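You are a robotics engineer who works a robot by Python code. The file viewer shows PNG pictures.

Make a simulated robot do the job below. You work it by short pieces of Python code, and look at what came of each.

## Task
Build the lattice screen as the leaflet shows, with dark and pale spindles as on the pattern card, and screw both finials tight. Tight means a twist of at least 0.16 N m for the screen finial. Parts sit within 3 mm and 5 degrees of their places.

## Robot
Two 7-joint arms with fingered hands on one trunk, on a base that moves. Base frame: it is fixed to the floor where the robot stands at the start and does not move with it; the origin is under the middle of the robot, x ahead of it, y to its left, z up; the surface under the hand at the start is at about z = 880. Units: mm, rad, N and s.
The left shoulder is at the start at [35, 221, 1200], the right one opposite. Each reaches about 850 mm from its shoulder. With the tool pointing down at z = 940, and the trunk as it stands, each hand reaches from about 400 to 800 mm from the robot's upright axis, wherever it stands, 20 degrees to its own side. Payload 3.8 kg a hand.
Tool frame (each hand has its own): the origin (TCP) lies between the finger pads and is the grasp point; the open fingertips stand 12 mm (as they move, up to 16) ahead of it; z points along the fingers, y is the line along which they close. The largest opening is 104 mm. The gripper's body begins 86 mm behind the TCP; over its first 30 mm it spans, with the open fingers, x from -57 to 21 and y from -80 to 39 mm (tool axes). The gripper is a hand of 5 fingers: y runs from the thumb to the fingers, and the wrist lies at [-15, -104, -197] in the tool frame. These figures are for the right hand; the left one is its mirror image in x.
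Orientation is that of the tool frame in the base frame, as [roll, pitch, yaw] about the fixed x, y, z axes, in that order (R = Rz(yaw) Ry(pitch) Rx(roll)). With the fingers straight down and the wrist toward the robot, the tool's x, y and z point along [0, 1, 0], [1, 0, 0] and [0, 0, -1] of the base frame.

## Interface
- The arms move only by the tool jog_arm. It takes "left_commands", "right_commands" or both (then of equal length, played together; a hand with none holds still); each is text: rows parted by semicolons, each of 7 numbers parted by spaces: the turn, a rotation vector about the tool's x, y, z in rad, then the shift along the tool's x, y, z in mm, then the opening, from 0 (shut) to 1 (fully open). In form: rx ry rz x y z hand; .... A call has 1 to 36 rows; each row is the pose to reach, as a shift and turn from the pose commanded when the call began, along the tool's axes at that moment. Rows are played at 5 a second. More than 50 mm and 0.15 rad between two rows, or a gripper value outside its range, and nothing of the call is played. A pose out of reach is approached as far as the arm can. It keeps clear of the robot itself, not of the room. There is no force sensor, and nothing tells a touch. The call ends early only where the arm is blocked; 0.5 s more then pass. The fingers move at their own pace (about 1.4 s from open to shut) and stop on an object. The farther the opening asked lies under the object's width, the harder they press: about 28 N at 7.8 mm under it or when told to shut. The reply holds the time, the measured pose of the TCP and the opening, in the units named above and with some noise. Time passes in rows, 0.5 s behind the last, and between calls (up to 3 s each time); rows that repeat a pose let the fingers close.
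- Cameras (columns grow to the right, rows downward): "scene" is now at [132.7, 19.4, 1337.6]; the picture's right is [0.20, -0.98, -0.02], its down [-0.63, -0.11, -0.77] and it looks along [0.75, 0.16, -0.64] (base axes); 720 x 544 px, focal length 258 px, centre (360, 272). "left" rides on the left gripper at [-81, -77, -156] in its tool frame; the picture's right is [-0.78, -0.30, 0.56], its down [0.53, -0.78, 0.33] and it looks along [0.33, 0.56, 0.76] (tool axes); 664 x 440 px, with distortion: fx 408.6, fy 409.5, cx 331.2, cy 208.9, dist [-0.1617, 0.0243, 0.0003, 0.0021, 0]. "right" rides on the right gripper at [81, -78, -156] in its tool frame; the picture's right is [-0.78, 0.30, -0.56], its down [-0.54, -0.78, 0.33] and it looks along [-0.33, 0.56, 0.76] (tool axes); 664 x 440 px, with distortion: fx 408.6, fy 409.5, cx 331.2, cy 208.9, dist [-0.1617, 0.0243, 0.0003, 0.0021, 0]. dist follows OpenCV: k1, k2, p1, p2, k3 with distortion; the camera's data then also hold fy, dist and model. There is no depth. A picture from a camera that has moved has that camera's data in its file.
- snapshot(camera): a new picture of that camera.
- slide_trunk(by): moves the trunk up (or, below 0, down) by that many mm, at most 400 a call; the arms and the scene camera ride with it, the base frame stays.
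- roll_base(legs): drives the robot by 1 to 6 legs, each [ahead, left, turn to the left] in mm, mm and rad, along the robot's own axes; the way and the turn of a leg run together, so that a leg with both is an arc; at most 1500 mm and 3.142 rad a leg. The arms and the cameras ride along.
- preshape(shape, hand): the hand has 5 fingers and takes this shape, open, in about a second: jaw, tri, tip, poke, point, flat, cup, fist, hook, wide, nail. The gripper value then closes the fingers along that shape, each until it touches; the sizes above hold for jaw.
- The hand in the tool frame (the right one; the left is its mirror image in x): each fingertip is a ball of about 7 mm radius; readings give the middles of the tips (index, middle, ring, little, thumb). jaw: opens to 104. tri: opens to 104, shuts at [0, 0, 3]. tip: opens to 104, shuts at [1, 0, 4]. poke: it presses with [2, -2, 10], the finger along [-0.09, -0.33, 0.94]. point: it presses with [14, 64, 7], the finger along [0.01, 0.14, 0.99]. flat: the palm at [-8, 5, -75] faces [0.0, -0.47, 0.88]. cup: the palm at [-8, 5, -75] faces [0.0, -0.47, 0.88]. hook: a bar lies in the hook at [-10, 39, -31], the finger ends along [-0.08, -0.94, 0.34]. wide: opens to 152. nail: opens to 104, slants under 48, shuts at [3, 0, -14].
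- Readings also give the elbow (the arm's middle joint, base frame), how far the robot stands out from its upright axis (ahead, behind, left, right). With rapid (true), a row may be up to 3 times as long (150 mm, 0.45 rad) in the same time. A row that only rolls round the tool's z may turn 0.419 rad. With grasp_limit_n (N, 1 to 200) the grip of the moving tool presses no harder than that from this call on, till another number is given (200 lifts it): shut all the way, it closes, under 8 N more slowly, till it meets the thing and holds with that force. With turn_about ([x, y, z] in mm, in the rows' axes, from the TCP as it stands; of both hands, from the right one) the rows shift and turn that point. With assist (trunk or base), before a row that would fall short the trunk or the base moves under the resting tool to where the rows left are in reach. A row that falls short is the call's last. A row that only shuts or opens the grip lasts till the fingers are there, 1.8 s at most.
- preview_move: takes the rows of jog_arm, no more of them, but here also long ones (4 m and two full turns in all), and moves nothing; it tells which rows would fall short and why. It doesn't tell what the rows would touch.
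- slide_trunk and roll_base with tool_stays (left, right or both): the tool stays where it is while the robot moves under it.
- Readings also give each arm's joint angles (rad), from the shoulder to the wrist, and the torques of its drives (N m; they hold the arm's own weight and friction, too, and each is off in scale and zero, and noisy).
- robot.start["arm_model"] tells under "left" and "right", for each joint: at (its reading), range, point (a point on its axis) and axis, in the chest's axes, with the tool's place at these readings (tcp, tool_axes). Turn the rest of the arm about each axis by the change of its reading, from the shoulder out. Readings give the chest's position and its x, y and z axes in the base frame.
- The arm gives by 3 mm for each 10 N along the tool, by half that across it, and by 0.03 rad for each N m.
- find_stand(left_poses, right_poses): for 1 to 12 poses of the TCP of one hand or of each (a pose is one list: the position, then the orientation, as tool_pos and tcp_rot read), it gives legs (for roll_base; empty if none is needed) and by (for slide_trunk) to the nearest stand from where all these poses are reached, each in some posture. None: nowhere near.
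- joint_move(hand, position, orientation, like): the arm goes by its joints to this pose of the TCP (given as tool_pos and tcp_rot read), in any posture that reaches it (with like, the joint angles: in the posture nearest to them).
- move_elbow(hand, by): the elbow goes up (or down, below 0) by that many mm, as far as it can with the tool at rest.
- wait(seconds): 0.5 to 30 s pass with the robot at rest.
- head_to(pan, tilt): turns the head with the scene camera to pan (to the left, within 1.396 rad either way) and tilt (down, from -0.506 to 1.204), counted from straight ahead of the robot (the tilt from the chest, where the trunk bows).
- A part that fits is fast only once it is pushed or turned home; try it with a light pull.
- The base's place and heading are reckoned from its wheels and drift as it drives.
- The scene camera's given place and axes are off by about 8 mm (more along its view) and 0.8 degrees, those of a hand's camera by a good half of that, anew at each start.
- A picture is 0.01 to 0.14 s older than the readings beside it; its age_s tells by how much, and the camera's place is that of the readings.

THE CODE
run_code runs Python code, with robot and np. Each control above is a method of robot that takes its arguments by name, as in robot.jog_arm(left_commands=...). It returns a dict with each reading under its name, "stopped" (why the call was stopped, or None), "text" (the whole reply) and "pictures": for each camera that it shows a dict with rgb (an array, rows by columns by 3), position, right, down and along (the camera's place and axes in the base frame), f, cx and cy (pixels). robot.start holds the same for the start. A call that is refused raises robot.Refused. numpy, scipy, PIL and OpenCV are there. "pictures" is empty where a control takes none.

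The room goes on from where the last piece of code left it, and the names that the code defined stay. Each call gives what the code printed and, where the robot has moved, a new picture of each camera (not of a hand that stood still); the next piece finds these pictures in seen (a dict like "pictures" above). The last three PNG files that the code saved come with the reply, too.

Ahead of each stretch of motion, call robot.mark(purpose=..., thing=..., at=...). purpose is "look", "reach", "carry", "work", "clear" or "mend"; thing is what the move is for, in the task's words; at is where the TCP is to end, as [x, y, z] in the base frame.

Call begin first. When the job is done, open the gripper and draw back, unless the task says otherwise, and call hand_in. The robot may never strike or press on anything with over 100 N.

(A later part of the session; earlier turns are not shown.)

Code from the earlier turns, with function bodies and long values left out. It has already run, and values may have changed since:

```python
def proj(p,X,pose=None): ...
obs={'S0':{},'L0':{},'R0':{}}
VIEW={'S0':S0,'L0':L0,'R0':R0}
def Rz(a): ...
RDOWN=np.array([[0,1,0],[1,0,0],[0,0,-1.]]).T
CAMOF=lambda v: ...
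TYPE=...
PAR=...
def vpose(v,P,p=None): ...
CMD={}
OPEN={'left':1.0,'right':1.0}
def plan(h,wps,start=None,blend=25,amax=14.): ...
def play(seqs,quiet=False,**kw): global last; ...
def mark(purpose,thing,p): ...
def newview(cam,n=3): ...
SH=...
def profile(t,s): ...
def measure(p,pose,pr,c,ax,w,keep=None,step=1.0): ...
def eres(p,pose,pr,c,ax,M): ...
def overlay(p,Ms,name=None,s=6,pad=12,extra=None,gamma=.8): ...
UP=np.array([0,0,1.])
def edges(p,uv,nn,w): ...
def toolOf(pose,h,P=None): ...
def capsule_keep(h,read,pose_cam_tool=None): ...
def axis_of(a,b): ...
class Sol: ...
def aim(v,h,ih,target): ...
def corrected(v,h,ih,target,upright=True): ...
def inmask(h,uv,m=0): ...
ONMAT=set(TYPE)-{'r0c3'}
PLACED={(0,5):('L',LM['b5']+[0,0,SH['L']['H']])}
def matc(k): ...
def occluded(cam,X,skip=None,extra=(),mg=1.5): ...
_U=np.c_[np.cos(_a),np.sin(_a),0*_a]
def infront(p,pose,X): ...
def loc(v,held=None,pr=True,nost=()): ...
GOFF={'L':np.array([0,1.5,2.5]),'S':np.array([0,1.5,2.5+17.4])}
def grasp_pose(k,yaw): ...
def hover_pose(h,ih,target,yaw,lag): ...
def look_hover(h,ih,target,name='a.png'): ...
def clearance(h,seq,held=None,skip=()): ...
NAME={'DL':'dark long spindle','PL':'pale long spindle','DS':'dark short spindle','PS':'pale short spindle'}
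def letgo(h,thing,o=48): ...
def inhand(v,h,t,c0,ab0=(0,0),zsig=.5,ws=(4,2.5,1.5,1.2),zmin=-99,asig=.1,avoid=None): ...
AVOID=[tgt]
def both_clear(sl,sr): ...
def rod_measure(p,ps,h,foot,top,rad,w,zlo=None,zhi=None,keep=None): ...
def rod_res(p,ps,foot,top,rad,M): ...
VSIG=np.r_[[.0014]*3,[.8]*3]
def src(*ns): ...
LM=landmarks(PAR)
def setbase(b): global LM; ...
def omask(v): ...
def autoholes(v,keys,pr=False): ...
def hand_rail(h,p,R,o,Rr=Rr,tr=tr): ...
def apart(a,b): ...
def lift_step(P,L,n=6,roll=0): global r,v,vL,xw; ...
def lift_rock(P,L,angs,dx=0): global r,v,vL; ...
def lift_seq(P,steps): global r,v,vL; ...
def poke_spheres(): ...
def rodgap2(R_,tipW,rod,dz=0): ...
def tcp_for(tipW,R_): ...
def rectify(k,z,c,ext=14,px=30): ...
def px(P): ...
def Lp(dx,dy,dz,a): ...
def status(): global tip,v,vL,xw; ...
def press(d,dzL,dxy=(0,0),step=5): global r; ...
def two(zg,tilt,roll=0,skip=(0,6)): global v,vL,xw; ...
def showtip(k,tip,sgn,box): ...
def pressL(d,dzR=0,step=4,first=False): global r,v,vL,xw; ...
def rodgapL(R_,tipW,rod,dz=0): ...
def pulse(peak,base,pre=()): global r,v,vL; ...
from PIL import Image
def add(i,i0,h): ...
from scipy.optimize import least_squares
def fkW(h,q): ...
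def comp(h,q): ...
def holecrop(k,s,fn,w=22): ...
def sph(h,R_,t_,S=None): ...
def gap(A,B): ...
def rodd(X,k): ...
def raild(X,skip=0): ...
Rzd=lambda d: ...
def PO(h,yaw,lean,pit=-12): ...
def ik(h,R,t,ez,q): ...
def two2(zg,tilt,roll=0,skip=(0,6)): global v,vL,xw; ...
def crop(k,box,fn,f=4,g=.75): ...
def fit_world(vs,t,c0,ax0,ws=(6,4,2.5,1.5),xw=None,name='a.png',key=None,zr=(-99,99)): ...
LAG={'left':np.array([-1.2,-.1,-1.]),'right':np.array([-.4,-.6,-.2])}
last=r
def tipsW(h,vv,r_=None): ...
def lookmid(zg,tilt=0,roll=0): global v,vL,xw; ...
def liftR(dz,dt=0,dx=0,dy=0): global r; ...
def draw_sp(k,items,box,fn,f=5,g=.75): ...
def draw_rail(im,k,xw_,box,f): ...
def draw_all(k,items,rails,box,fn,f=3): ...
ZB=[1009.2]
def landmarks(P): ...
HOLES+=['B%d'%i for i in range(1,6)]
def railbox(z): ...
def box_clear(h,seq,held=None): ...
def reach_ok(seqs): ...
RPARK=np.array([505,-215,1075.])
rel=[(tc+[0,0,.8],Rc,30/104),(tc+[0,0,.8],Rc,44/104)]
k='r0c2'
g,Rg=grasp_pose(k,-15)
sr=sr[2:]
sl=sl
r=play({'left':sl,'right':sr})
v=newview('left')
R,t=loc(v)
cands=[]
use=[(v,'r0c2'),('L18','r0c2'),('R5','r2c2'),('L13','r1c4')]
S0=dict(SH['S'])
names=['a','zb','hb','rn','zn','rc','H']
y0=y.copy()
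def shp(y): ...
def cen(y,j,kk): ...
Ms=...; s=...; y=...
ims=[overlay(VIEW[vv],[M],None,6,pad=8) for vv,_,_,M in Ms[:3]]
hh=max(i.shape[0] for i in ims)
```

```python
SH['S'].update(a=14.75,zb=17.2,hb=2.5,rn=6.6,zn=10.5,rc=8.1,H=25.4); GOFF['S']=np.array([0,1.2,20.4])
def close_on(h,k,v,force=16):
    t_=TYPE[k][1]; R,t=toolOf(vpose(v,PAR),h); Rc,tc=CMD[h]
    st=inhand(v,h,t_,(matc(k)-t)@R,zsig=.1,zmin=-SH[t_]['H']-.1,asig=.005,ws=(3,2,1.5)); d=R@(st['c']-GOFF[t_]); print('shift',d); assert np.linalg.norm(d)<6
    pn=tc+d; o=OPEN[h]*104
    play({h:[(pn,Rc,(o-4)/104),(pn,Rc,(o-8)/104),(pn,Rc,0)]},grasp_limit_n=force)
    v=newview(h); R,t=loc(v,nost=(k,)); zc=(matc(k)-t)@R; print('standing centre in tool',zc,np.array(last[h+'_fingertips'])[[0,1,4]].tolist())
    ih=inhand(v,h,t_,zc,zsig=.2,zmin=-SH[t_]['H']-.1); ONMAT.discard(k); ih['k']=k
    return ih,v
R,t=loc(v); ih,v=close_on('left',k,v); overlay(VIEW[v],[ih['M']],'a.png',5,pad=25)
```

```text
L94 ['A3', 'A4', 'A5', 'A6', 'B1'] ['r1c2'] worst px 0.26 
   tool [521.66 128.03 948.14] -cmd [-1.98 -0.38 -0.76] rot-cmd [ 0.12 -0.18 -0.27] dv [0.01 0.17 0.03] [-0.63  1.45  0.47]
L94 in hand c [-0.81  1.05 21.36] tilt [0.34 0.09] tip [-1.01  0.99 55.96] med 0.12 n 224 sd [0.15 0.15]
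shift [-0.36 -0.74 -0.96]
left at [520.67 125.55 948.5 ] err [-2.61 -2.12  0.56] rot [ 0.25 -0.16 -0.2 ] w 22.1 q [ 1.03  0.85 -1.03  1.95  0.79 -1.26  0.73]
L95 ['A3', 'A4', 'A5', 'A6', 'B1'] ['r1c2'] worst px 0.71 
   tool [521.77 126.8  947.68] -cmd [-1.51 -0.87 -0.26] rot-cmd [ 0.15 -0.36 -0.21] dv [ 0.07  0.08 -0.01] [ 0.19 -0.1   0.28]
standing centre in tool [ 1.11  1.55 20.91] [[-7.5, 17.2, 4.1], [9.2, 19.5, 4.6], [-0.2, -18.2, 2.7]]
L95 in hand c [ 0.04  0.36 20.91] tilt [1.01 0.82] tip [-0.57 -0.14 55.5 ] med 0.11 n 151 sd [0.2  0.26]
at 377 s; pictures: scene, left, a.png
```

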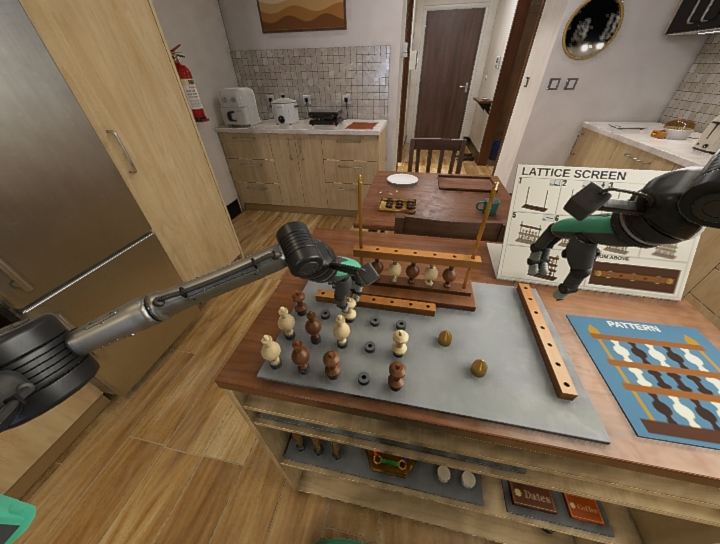

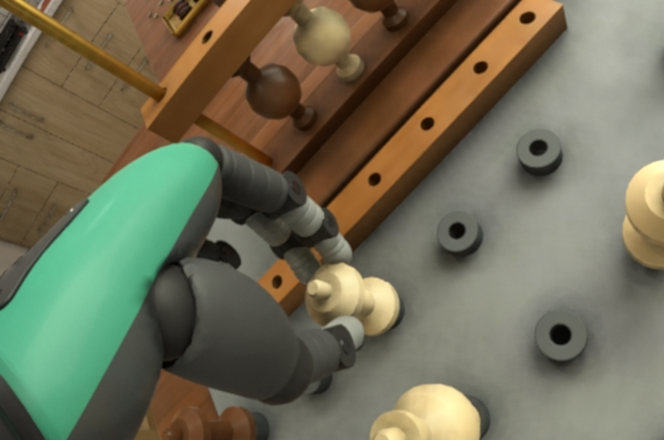

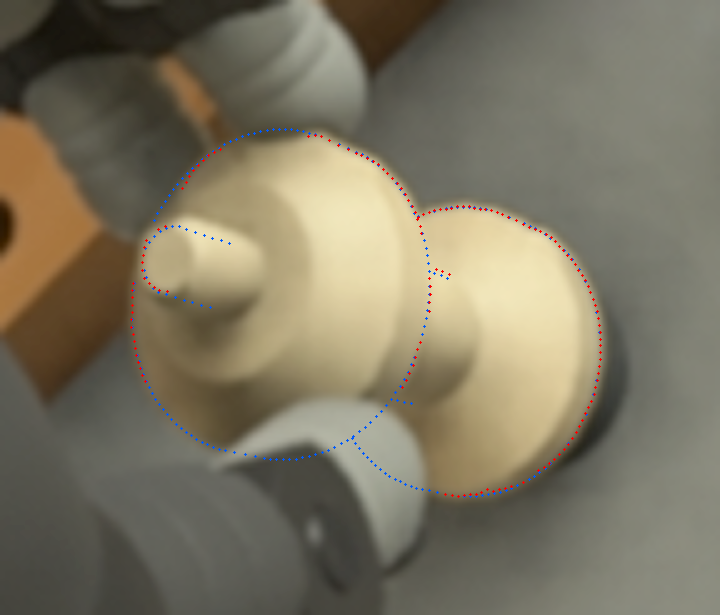

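```python
def carry(h,ih,tgt,yaw,lag,lift=48,side=(6,3),mid=None,other=None):
    hov,Rh=hover_pose(h,ih,tgt+[0,0,3],yaw,np.array(lag)); tc=CMD[h][1]
    w=[(tc+[0,0,14],None,None,7),(tc+[0,0,lift],None,None,25)]+[(m,None,None,38) for m in (mid or [])]+[(hov+[-55,side[0],22],Rh,None,38),(hov+[0,side[1],17],None,None,25),(hov,None,None,10)]
    seq=plan(h,w); seqs={h:seq}
    if clearance(h,seq,ih)<3 or box_clear(h,seq[:-3],ih)<4: raise RuntimeError('too close')
    if other is not None:
        oh='left' if h=='right' else 'right'; seqs[oh]=other
        if both_clear(seqs['left'],seqs['right'])<15: raise RuntimeError('hands')
    if not reach_ok(seqs): raise RuntimeError('reach')
    mark('carry',NAME[TYPE[ih['k']]],hov-[0,0,12]); play(seqs)
    k=ih['k']; ih,v=look_hover(h,ih,tgt); ih['k']=k
    return ih,v
tgt=LM['B5'].copy(); AVOID[0]=tgt; HOLES.remove('B5')
ih,v=carry('left',ih,tgt,-15,(-1.5,-.5,-1.))
```

```text
clear [('other hand', 8.3), ('b6', 9.7), ((0, 5), 15.5), ('r1c2', 22.3)]
rails clear 22.6
left at [ 646.52  -92.43 1066.7 ] err [-0.93  0.28 -2.  ] rot [ 0.32  0.2  -0.15] w 21.6 q [ 1.55 -0.04 -1.16  0.92  0.83 -1.31  0.63]
L96 ['C0', 'C1'] [] worst px 0.06 
   tool [ 646.73  -92.56 1067.27] -cmd [-0.72  0.15 -1.42] rot-cmd [ 0.31  0.14 -0.2 ] dv [ 0.   -0.03 -0.03] [-0.22 -0.25  0.55]
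L96 in hand c [ 1.05  0.67 20.88] tilt [0.87 0.38] tip [ 0.52  0.44 55.48] med 0.23 n 137 sd [0.26 0.26]
peg tip - hole [1.49 1.85 2.63] lean deg [-0.33 -0.33] tool-cmd [-0.72  0.15 -1.42]
at 381 s; pictures: scene, left, a.png
```

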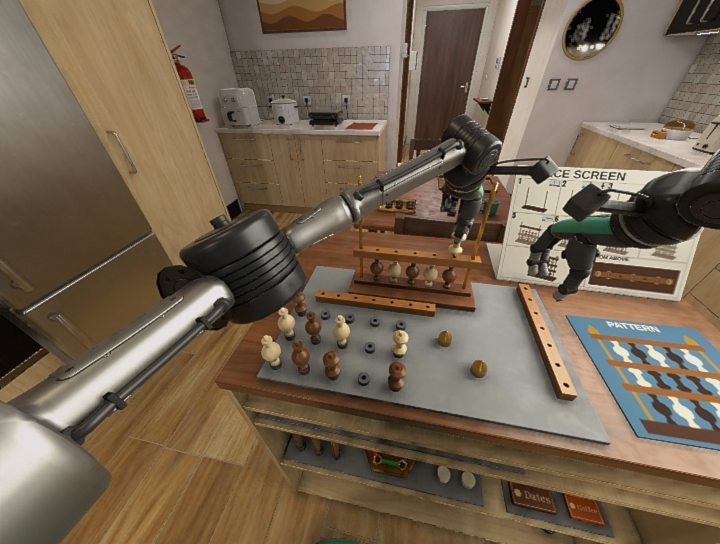

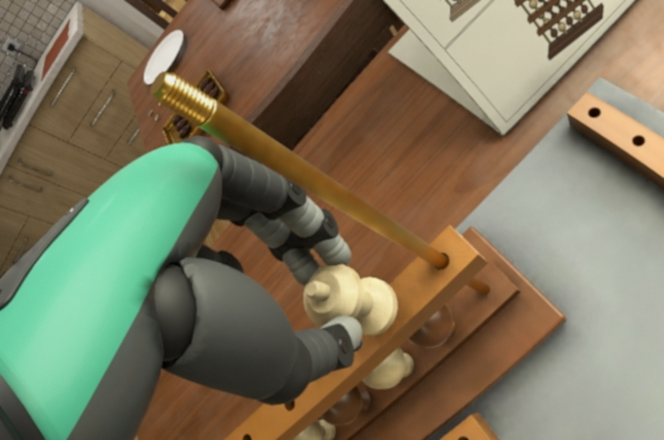

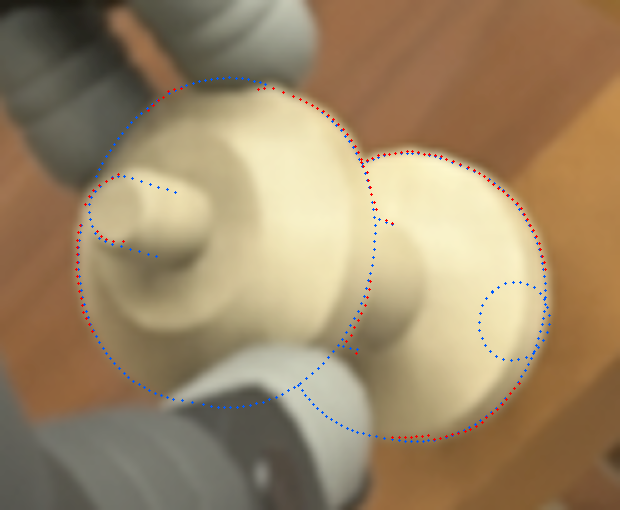

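```python
vR=newview('right',4); crop(vR,(170,0,350,110),'b.png',7)
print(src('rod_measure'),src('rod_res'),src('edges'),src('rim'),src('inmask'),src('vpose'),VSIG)
```

```text
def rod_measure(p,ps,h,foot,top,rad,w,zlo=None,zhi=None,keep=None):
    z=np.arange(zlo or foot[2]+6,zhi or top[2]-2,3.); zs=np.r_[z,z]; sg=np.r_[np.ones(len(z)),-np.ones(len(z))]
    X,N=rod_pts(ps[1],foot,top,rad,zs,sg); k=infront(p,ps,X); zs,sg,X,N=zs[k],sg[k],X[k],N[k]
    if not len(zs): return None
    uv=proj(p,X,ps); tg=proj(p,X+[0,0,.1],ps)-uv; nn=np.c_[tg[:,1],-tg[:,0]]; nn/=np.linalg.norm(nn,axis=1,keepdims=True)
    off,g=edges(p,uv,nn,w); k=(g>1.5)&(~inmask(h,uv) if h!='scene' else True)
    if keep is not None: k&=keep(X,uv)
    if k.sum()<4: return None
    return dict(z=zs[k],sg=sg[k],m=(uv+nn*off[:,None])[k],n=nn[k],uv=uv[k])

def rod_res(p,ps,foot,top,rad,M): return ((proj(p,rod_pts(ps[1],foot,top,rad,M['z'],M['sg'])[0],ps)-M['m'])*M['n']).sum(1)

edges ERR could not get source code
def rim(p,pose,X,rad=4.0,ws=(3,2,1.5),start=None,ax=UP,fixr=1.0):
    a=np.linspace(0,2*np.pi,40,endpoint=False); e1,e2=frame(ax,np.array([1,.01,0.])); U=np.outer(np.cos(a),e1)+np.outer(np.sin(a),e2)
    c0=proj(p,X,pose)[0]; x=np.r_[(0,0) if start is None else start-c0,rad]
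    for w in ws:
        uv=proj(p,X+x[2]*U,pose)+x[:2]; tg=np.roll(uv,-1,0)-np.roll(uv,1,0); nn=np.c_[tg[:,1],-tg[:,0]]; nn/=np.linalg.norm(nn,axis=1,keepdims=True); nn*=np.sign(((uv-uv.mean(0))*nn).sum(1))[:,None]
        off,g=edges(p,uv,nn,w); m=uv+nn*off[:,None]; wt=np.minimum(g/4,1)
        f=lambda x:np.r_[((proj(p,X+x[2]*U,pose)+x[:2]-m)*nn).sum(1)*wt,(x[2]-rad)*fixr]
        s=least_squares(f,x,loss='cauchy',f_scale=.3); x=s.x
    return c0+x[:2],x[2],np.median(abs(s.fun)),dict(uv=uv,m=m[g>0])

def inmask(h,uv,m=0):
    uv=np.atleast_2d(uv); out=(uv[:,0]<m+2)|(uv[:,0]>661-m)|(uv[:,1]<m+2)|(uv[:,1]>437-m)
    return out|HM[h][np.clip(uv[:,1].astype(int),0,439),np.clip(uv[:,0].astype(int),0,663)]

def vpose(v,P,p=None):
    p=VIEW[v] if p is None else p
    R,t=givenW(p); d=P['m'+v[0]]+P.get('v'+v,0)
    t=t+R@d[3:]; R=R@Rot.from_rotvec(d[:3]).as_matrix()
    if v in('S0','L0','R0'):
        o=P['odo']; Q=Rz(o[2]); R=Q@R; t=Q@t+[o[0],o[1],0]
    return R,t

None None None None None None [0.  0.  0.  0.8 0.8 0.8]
at 381 s; pictures: b.png
```

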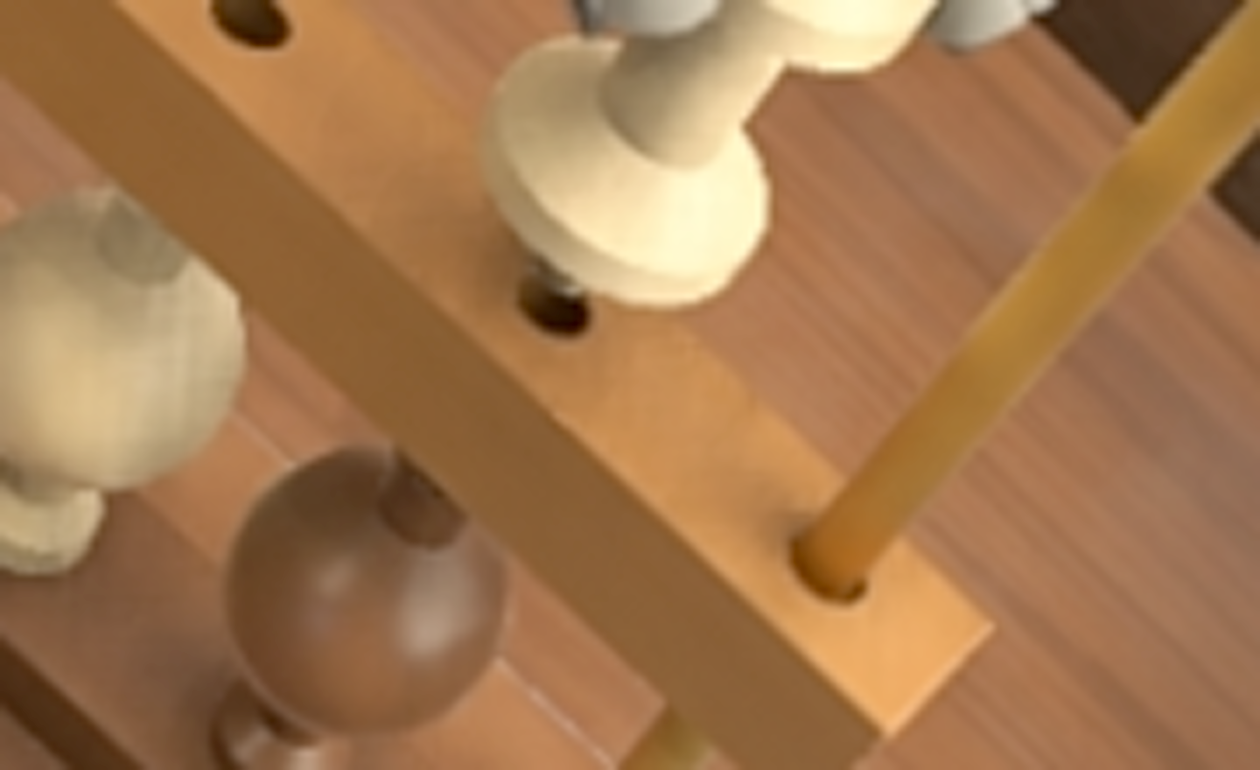

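```python
def rail_edge_pts(step=4.):
    P=[];T=[]
    for y,z in ((-12,0),(12,0),(-12,20)):
        for s_ in np.arange(-142,143,step): P.append([s_,y,z]);T.append([1,0,0])
    for s_ in (-145,145):
        for y in np.arange(-9,10,3.): P.append([s_,y,0]);T.append([0,1,0])
    return np.array(P,float),np.array(T,float)
REP,RET=rail_edge_pts()
def joint(vs,ih=None,h=None,ws=(3,2,1.5,1.2),name=None,pr=True,zsig=.6,apply=True,bsig=(.5,.5,.002)):
    """views' poses, base, top placed rail and the held spindle together"""
    nv=len(vs)
    for k in vs: PAR.setdefault('v'+k,np.zeros(6))
    hv=[k for k in vs if CAMOF(k)==h]
    x=np.r_[PAR['b'],PAR['Bo'],np.concatenate([PAR['v'+k] for k in vs]),(np.r_[ih['c'],ih['ab']] if ih else [])]; x0=x.copy(); o0=6+6*nv
    ps=lambda x,j:vpose(vs[j],{'m'+vs[j][0]:PAR['m'+vs[j][0]],'v'+vs[j]:x[6+6*j:12+6*j]})
    lm=lambda x:landmarks({**PAR,'b':x[:3],'Bo':x[3:6]})
    def rf(x): b=x[:3]+x[3:6]; return Rz(b[2]+np.pi/2)@RDOWN,np.r_[b[:2],ZB[0]]
    def spw(x):
        R,t=toolOf(ps(x,vs.index(hv[0])),h); return R@x[o0:o0+3]+t,R@axis_of(*x[o0+3:o0+5])
    ex=[('h',(ih['t'],spw(x)[0]))] if ih else []
    msk={}
    for j,k in enumerate(vs):
        hh=CAMOF(k); om=omask(k) if hh!='scene' else (lambda uv:np.zeros(len(uv),bool))
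        msk[k]=(lambda hh,om:lambda uv:(inmask(hh,uv) if hh!='scene' else False)|om(uv))(hh,om)
        P_=ps(x,j); ks=[q for q in HOLES if infront(VIEW[k],P_,LM[q])[0] and not msk[k](proj(VIEW[k],LM[q]+7*_U,P_)).any() and not occluded(P_[1],LM[q]+6*_U,None,ex).any() and (P_[1]-LM[q])[2]>.45*np.linalg.norm(P_[1]-LM[q])]
        obs[k]={}; autoholes(k,ks)
    for w in ws:
        L=lm(x); Rr,tr=rf(x); Er=[];Ro=[];Sp=[];St=[]; ex=[('h',(ih['t'],spw(x)[0]))] if ih else []
        for j,k in enumerate(vs):
            p=VIEW[k]; P_=ps(x,j); hh=CAMOF(k); X=REP@Rr.T+tr; ok=infront(p,P_,X); idx=np.where(ok)[0]
            if len(idx):
                uv=proj(p,X[idx],P_); V=P_[1]-X[idx]; V/=np.linalg.norm(V,axis=1,keepdims=True)
                kk=~msk[k](uv)&~occluded(P_[1],X[idx]+V*3+[0,0,0],None,ex,mg=3); idx=idx[kk]; uv=uv[kk]
                if len(idx)>3:
                    tg=proj(p,X[idx]+.1*RET[idx]@Rr.T,P_)-uv; nn=np.c_[tg[:,1],-tg[:,0]]; nn/=np.linalg.norm(nn,axis=1,keepdims=True); off,g=edges(p,uv,nn,w); kk=g>1.5
                    Er.append((j,dict(i=idx[kk],m=(uv+nn*off[:,None])[kk],n=nn[kk],uv=uv)))
            for i in '06':
                def kp(X,uv):
                    V=P_[1]-X; V/=np.linalg.norm(V,axis=1,keepdims=True); return ~msk[k](uv)&~occluded(P_[1],X+V*12,None,ex,mg=2)
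                M=rod_measure(p,P_,hh,L['b'+i],L['t'+i],3.9,w,zlo=ZB[0]+5,zhi=1163,keep=kp)
                if M: Ro.append((j,i,M))
            if ih:
                c,ax=spw(x); prf=profile(ih['t'],SH[ih['t']])
                if infront(p,P_,c)[0] or infront(p,P_,c-30*ax)[0]:
                    if hh==h:
                        R,t=toolOf(P_,h); ck=capsule_keep(h,p['read']); kp=lambda X,uv,z:ck((X-t)@R)&(X[:,2]>ZB[0])
                    else: kp=lambda X,uv,z:(inmask(hh,uv)==False if hh!='scene' else True)&(z<(4 if ih['t']=='S' else -11))&(X[:,2]>ZB[0]+.5)&~occluded(P_[1],X)
                    M=measure(p,P_,prf,c,ax,w,kp,.8)
                    if len(M['m'])>5: Sp.append((j,prf,M))
        def f(x):
            L=lm(x); Rr,tr=rf(x); sc=.4*max(1,w/2); P_=[ps(x,j) for j in range(nv)]; rob=lambda e,wt:np.sign(e)*np.sqrt(np.log1p((e/sc)**2))*wt
            r_=[(x[:3]-x0[:3])/bsig,x[3:6]/[.5,.5,.003]]
            for j,k in enumerate(vs):
                r_.append(x[6+6*j:12+6*j]/VSIG); o=obs[k]
                if o: r_.append(((proj(VIEW[k],np.array([L[q] for q in o]),P_[j])-np.array(list(o.values())))/np.array([[.15 if q[0]=='B' else .25] for q in o])).ravel())
            for j,M in Er: r_.append(rob(((proj(VIEW[vs[j]],REP[M['i']]@Rr.T+tr,P_[j])-M['m'])*M['n']).sum(1),.5))
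            for j,i,M in Ro: r_.append(rob(rod_res(VIEW[vs[j]],P_[j],L['b'+i],L['t'+i],3.9,M),.4))
            if ih:
                c,ax=spw(x); r_.append((x[o0:]-x0[o0:])/[3,3,zsig,.06,.06])
                for j,prf,M in Sp: r_.append(rob(eres(VIEW[vs[j]],P_[j],prf,c,ax,M),.5))
            return np.concatenate(r_)
        s=least_squares(f,x,x_scale='jac',loss='soft_l1',f_scale=3); x=s.x
    L=lm(x); Rr,tr=rf(x); out=None
    if pr:
        print('base',x[:2],np.degrees(x[2]).round(2),'rail off',x[3:5],np.degrees(x[5]).round(2))
        for j,k in enumerate(vs):
            P_=ps(x,j); o=obs[k]; e=np.abs(proj(VIEW[k],np.array([L[q] for q in o]),P_)-np.array(list(o.values()))).max() if o else 0
            print('  ',k,list(o),'px %.2f'%e,'edges',[(len(M['i']),np.median(abs(((proj(VIEW[k],REP[M['i']]@Rr.T+tr,P_)-M['m'])*M['n']).sum(1))).round(2).item()) for j_,M in Er if j_==j],'rods',[(i,len(M['z'])) for j_,i,M in Ro if j_==j],'sp',[len(M['m']) for j_,_,M in Sp if j_==j],'dv',np.degrees(x[6+6*j:9+6*j]),x[9+6*j:12+6*j])
    if apply:
        PAR['Bo']=x[3:6]; setbase(x[:3])
        for j,k in enumerate(vs): PAR['v'+k]=x[6+6*j:12+6*j]
    if ih:
        ax=axis_of(*x[o0+3:]); t_=ih['t']; out={**ih,'c':x[o0:o0+3],'ab':x[o0+3:],'ax':ax,'tip':x[o0:o0+3]-ax*(SH[t_]['H']+SH[t_]['lp'])}
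        if pr: print('   in hand',out['c'],np.degrees(out['ab']))
    if name:
        ims=[overlay(VIEW[k],[M for j_,M in Er if j_==j]+[M for j_,_,M in Ro+Sp if j_==j],None,3,pad=8) for j,k in enumerate(vs) if any(j_==j for j_,M in Er)]; hh=max(i.shape[0] for i in ims)
        Image.fromarray(np.hstack([np.pad(i,((0,hh-i.shape[0]),(0,0),(0,0))) for i in ims])).save(name)
    return out
import time; t0=time.time()
v=newview('left',4)
ih1=joint([v],ih,'left',apply=True); aim(v,'left',ih1,LM['B5'])
ih2=joint([v,vR],ih,'left',name='a.png'); aim(v,'left',ih2,LM['B5']); print(time.time()-t0)
```

```text
base [647.35  -4.74] -90.32 rail off [ 0.41 -0.41] 0.03
   L97 ['C0', 'C1'] px 0.06 edges [(89, 0.1)] rods [('6', 49)] sp [140] dv [-0.03 -0.06 -0.01] [-0.2  -0.41  0.22]
   in hand [ 0.75  0.48 20.37] [0.97 0.46]
peg tip - hole [0.4  1.66 3.46] lean deg [-0.22 -0.29] tool-cmd [-0.85  0.09 -1.09]
base [647.11  -4.59] -90.31 rail off [ 0.08 -0.49] 0.1
   L97 ['C0', 'C1'] px 0.16 edges [(99, 0.1)] rods [('6', 50)] sp [132] dv [-0.   -0.06 -0.12] [0.26 0.09 0.66]
   R107 ['A3', 'A4', 'A5', 'A6', 'C4', 'C5'] px 0.40 edges [(75, 0.14)] rods [('6', 53)] sp [132] dv [ 0.01  0.01 -0.11] [1.34 0.29 0.89]
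   in hand [ 1.05  0.71 21.38] [0.69 0.1 ]
peg tip - hole [1.24 1.92 1.69] lean deg [-0.69 -0.39] tool-cmd [-1.07  0.14 -1.87]
10.570494890213013
at 381 s; pictures: a.png
```

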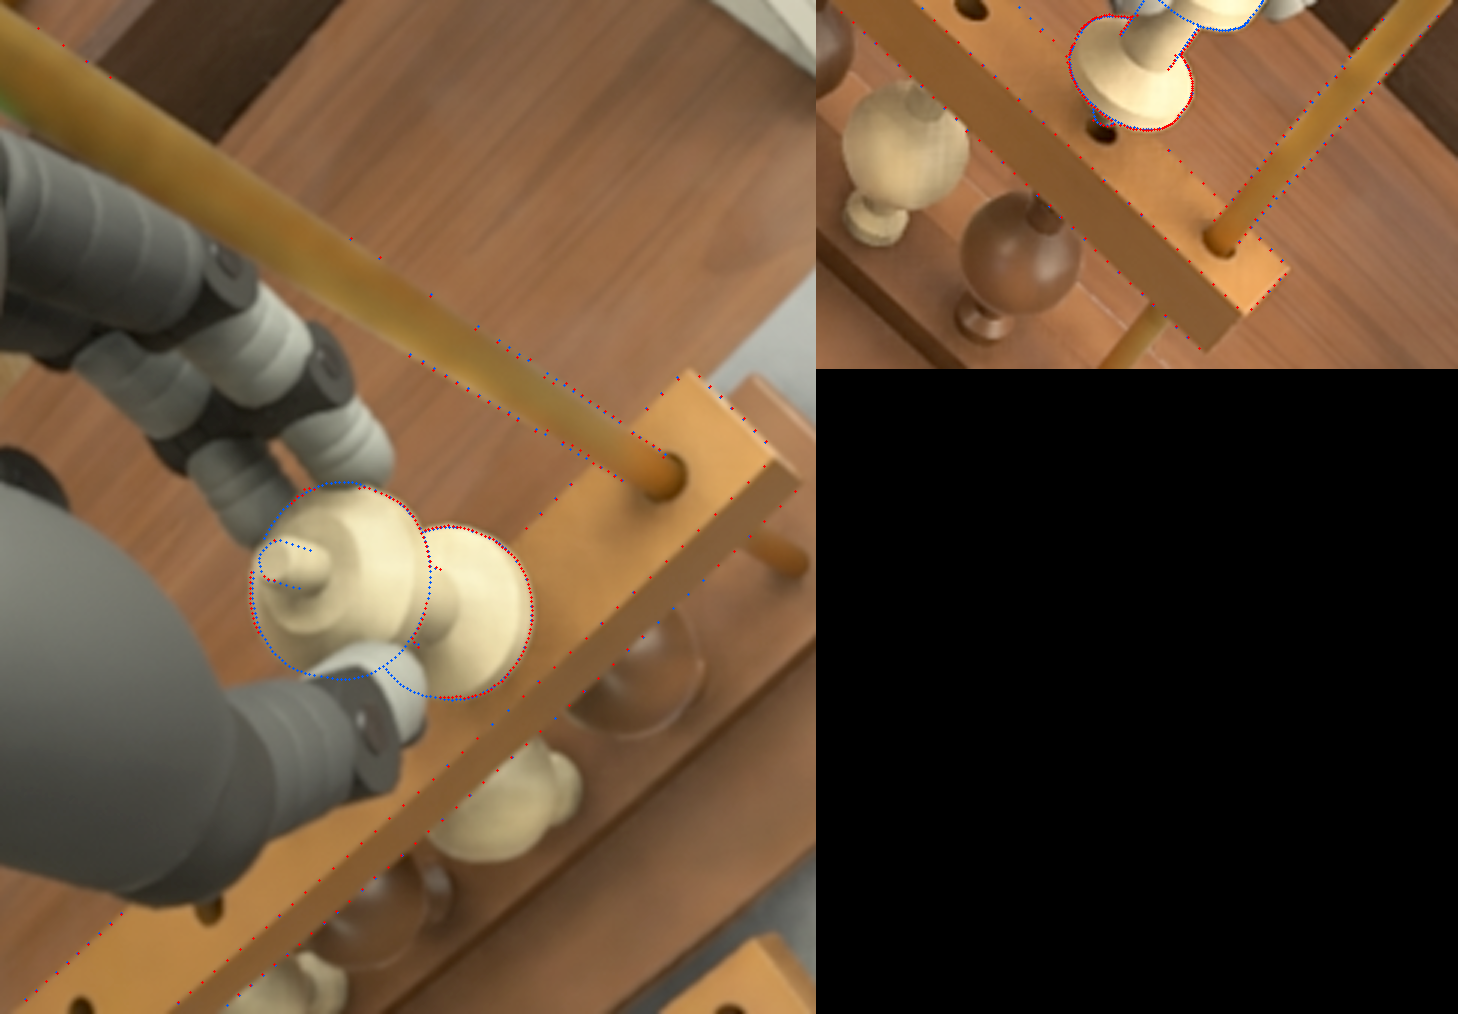

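```python
def views(h,both=True):
    oh='left' if h=='right' else 'right'; return [newview(h,4)]+([newview(oh,4)] if both else [])
def insert(h,ih,v,key,both=True,tol=1.1,press=2.2):
    for it in range(3):
        tgt=LM[key]; tip,ax=aim(v,h,ih,tgt); e=tip-tgt
        if np.linalg.norm(e[:2])<tol+(.5 if it==0 else 0) and np.degrees(np.linalg.norm(ax[:2]))<2.2: break
        if it==2: raise RuntimeError('not aligned')
        pc,Rc=corrected(v,h,ih,tgt+[0,0,2.2]); play({h:[(pc,Rc,0),(pc,Rc,0)]},quiet=True)
        vs=views(h,both); v=vs[0]; ih=joint(vs,ih,h,zsig=.3,ws=(2,1.3))
    lp=SH[ih['t']]['lp']; pc,Rc=corrected(v,h,ih,tgt+[0,0,min(1.5,e[2])]); z0=pc[2]-min(1.5,e[2])
    seq=[(np.r_[pc[:2],z0+dz],Rc,0) for dz in (min(1.5,e[2]),-1,-4.5,-8.5,-lp-press)]
    play({h:seq},quiet=True)
    vs=views(h,both); v=vs[0]; ih2=joint(vs,ih,h,zsig=.6,ws=(2.5,1.5,1.2),name='a.png'); tip,ax=aim(v,h,ih2,LM[key])
    return tip-LM[key],v
e,v=insert('left',ih2,v,'B5')
```

```text
peg tip - hole [1.24 1.92 1.69] lean deg [-0.69 -0.39] tool-cmd [-1.07  0.14 -1.87]
base [647.01  -4.54] -90.28 rail off [ 0.05 -0.42] 0.11
   L98 ['C0', 'C1'] px 0.10 edges [(92, 0.09)] rods [('6', 46)] sp [134] dv [-0.01 -0.09 -0.03] [-0.45  0.66  1.29]
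   R108 ['A3', 'A4', 'A5', 'A6', 'C4', 'C5'] px 0.36 edges [(73, 0.15)] rods [('6', 53)] sp [143] dv [ 0.01  0.01 -0.11] [1.29 0.35 0.82]
   in hand [ 1.17  0.88 21.47] [1.16 0.62]
peg tip - hole [-0.4  -0.7   1.94] lean deg [0.42 0.45] tool-cmd [-1.54 -0.21 -2.05]
base [646.83  -4.51] -90.3 rail off [ 0.12 -0.56] 0.04
   L99 ['C0', 'C1'] px 0.09 edges [(87, 0.17)] rods [('6', 35)] sp [136] dv [ 0.01 -0.03 -0.05] [-0.32 -0.22  0.66]
   R109 ['A3', 'A4', 'A5', 'A6', 'C4', 'C5'] px 0.36 edges [(71, 0.17)] rods [('6', 53)] sp [126] dv [ 0.01  0.03 -0.11] [1.26 0.31 0.77]
   in hand [ 1.31  0.95 21.55] [0.88 0.28]
peg tip - hole [-0.19 -0.33 -9.49] lean deg [-0.55 -0.24] tool-cmd [-2.48 -0.93 -0.08]
at 383 s; pictures: scene, left, a.png
```

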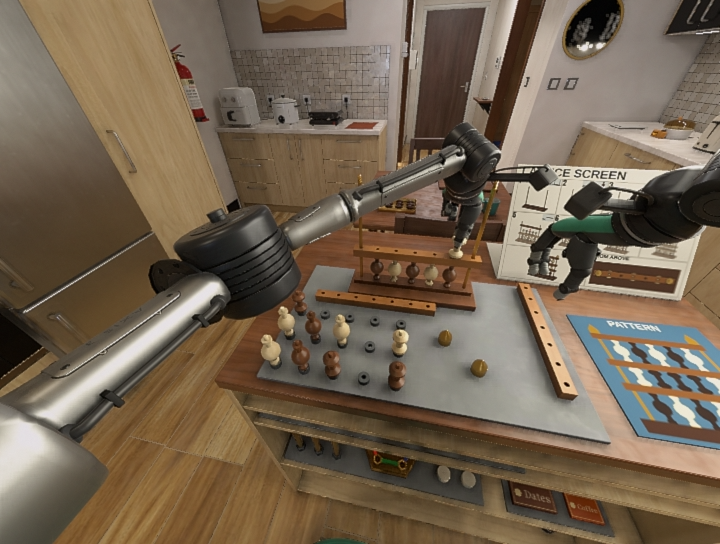

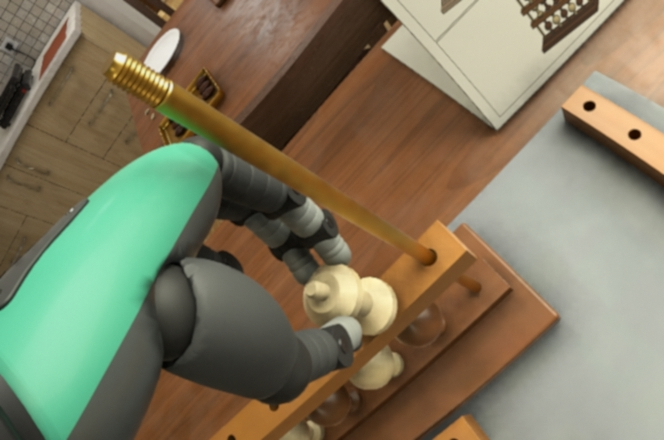

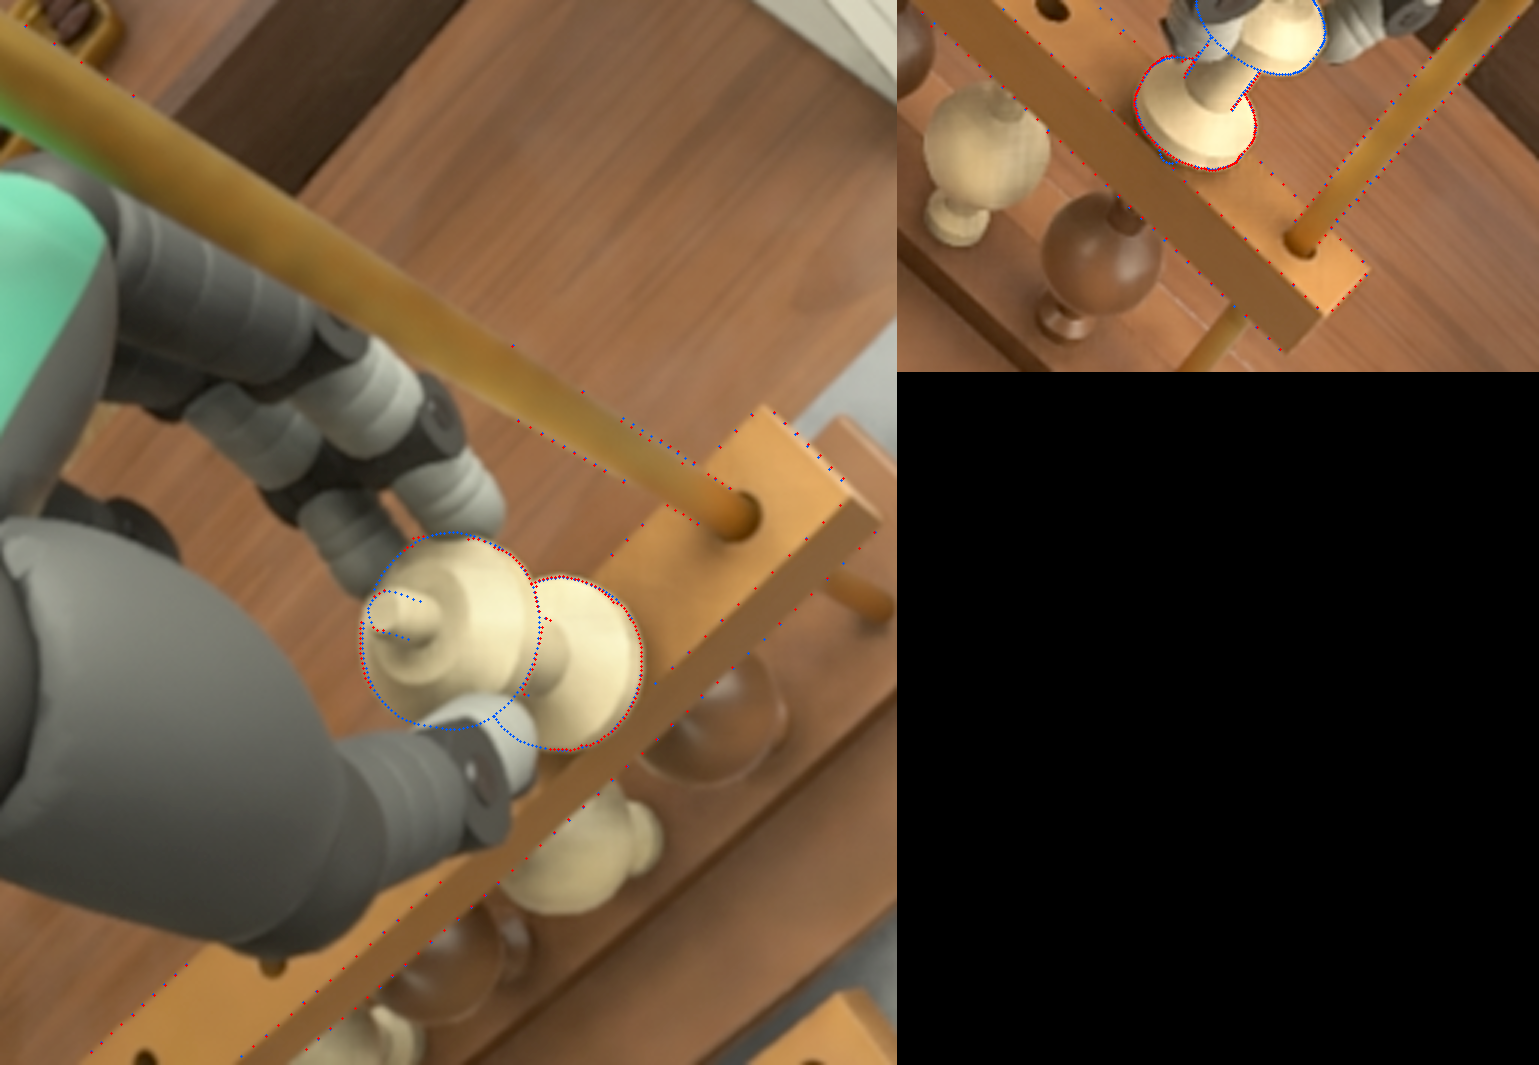

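```python
SH['S']['H']=25.15; GOFF['S']=np.array([0,1.,20.6]); LAG['left']=np.array([-1.8,-.5,-.8])
def placed(row,i,t):
    PLACED[(row,i)]=(t,np.r_[LM['b%d'%i][:2],ZB[0]+SH[t]['H']]); AVOID[0]=None
    if 'B%d'%i in HOLES: HOLES.remove('B%d'%i)
def fetch(h,k,yaw,pre,other=None):
    g,Rg=grasp_pose(k,yaw); g0=g; g=g-LAG[h]
    seq=plan(h,[(p,Rg if i else None,None,s) for i,(p,s) in enumerate(pre)]+[(np.r_[g[:2],1018 if TYPE[k][1]=='L' else 1005],Rg,50 if TYPE[k][1]=='L' else 47,40),(g,None,None,20)]); seqs={h:seq}
    if other is not None:
        seqs['left' if h=='right' else 'right']=other
        if both_clear(seqs['left'],seqs['right'])<12: raise RuntimeError('hands')
    if clearance(h,seq)<3 or box_clear(h,seq)<4 or not reach_ok(seqs): raise RuntimeError('too close')
    mark('reach',NAME[TYPE[k]],g0); play(seqs)
    v=newview(h); R,t=loc(v); print('centre in tool',(matc(k)-t)@R); return v
placed(1,5,'S')
letgo('left','pale short spindle',o=47)
tc=CMD['left'][1]
k='r2c4'
v=fetch('left',k,-15,[(tc+[0,3,38],22),(tc+[-65,25,42],38)])
```

```text
clear [('other hand', -25.5), ('r2c4', 7.7), ((1, 5), 7.8), ('b6', 10.4)]
Traceback (most recent call last):
  File "code242", line 19, in <module>
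    v=fetch('left',k,-15,[(tc+[0,3,38],22),(tc+[-65,25,42],38)])
  File "code242", line 12, in fetch
    if clearance(h,seq)<3 or box_clear(h,seq)<4 or not reach_ok(seqs): raise RuntimeError('too close')
                                                                       ^^^^^^^^^^^^^^^^^^^^^^^^^^^^^^^
RuntimeError: too close
at 385 s; pictures: scene, left
```

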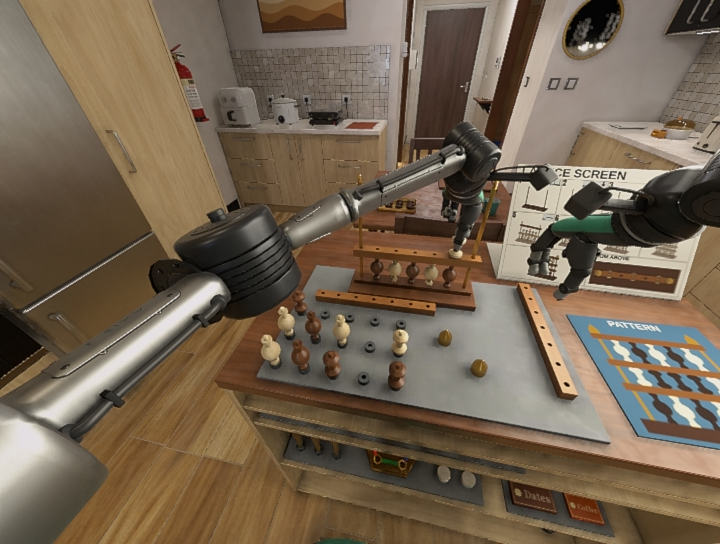

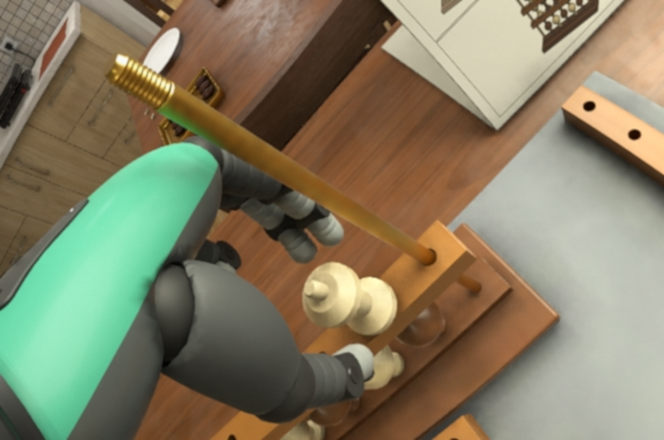

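```python
v=fetch('left',k,-15,[(tc+[0,3,38],22),(tc+[-45,62,42],38),(np.array([490,15,1060.]),40)])
ih,v=close_on('left',k,v); overlay(VIEW[v],[ih['M']],'a.png',5,pad=25)
```

```text
clear [('r2c4', 7.7), ((1, 5), 7.8), ('b6', 10.4), ('r1c4', 15.0)]
rails clear 50.5
left at [381.27  11.85 946.9 ] err [-2.79  1.4  -1.03] rot [ 0.12  0.   -0.09] w 46.6 q [ 1.22  0.69 -1.41  2.31  0.62 -1.53  1.29]
L100 ['A5', 'A6', 'B1', 'B2', 'B3'] [] worst px 0.07 
   tool [381.72  10.93 947.15] -cmd [-2.34  0.47 -0.77] rot-cmd [ 0.06 -0.07 -0.06] dv [-0.04 -0.02 -0.04] [-0.04  1.21 -0.47]
centre in tool [-0.83  1.75 20.63]
L100 in hand c [-1.64  1.1  20.61] tilt [0.28 0.06] tip [-1.8   1.06 54.95] med 0.21 n 226 sd [0.15 0.15]
shift [-0.33 -1.61 -0.01]
left at [382.16   9.15 947.1 ] err [-1.57  0.31 -0.82] rot [ 0.12  0.   -0.09] w 24.0 q [ 1.22  0.68 -1.41  2.31  0.62 -1.53  1.29]
L101 ['A5', 'A6', 'B1', 'B2', 'B3'] [] worst px 0.24 
   tool [380.88   8.96 947.51] -cmd [-2.85  0.11 -0.41] rot-cmd [ 0.01 -0.08 -0.1 ] dv [ 0.   -0.01 -0.1 ] [-0.52 -0.12  0.46]
standing centre in tool [ 1.31  2.05 20.99] [[-8.7, 17.9, 4.5], [7.6, 19.1, 3.9], [-0.5, -18.6, 3.5]]
L101 in hand c [ 0.74  0.98 20.95] tilt [1.55 0.79] tip [-0.19  0.51 55.28] med 0.25 n 127 sd [0.27 0.3 ]
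at 390 s; pictures: scene, left, a.png
```

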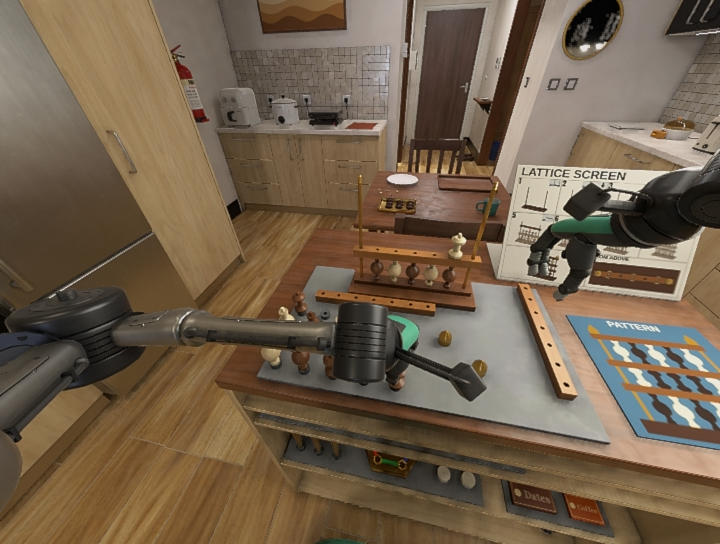

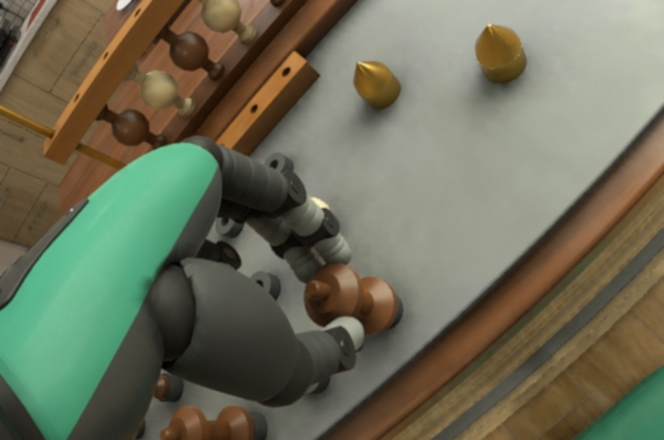

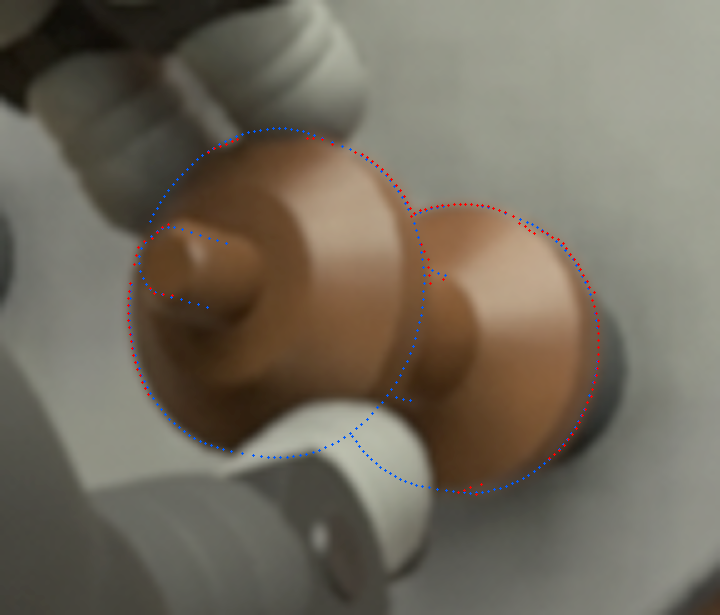

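```python
def views(h,both='scene'): return [newview(h,4)]+([newview(both,4)] if both else [])
def look_hover(h,ih,target,name='a.png'):
    vs=views(h,SECOND[0]); ih2=joint(vs,ih,h,zsig=.5,name=name); aim(vs[0],h,ih2,LM[KEY[0]]); return ih2,vs[0]
SECOND=['scene']; KEY=['B4']
def settle(ih,dc=(.5,0,.45),da=(-.3,-.3)):
    c=ih['c']+dc; ab=ih['ab']+np.radians(da); ax=axis_of(*ab); return {**ih,'c':c,'ab':ab,'ax':ax,'tip':c-ax*(SH[ih['t']]['H']+SH[ih['t']]['lp'])}
tgt=LM['B4'].copy(); AVOID[0]=tgt; HOLES.remove('B4')
ih,v=carry('left',settle(ih),tgt,-15,(-1.3,0,-1.5),lift=62,mid=[np.array([500,5,1075.])])
```

```text
clear [('other hand', 5.3), ((1, 5), 15.1), ((0, 4), 15.9), ('r1c4', 24.8)]
rails clear 23.4
left at [ 642.79  -51.37 1068.4 ] err [-3.71 -0.95 -1.01] rot [0.37 0.01 0.08] w 22.4 q [ 1.56  0.12 -1.23  1.08  0.92 -1.31  0.66]
base [646.62  -4.35] -90.24 rail off [-0.05 -0.41] 0.18
   L102 ['A6', 'C0'] px 0.16 edges [(108, 0.11)] rods [('6', 92)] sp [108] dv [-0.05 -0.04 -0.11] [-0.17  0.61  0.7 ]
   S20 ['A0', 'A1', 'A2', 'A3', 'A4', 'A5', 'A6', 'C0', 'C2', 'C3', 'C4', 'C5', 'C6', 'C1', 'B1', 'B2', 'B3'] px 3.57 edges [(198, 0.26)] rods [('0', 84), ('6', 100)] sp [157] dv [ 0.06 -0.04  0.01] [ 0.27 -0.22  0.74]
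   in hand [ 1.18  1.01 21.39] [1.7  1.55]
peg tip - hole [-2.16 -1.52  2.71] lean deg [ 0.97 -0.15] tool-cmd [-3.17 -1.35 -1.82]
at 394 s; pictures: scene, left, a.png
```

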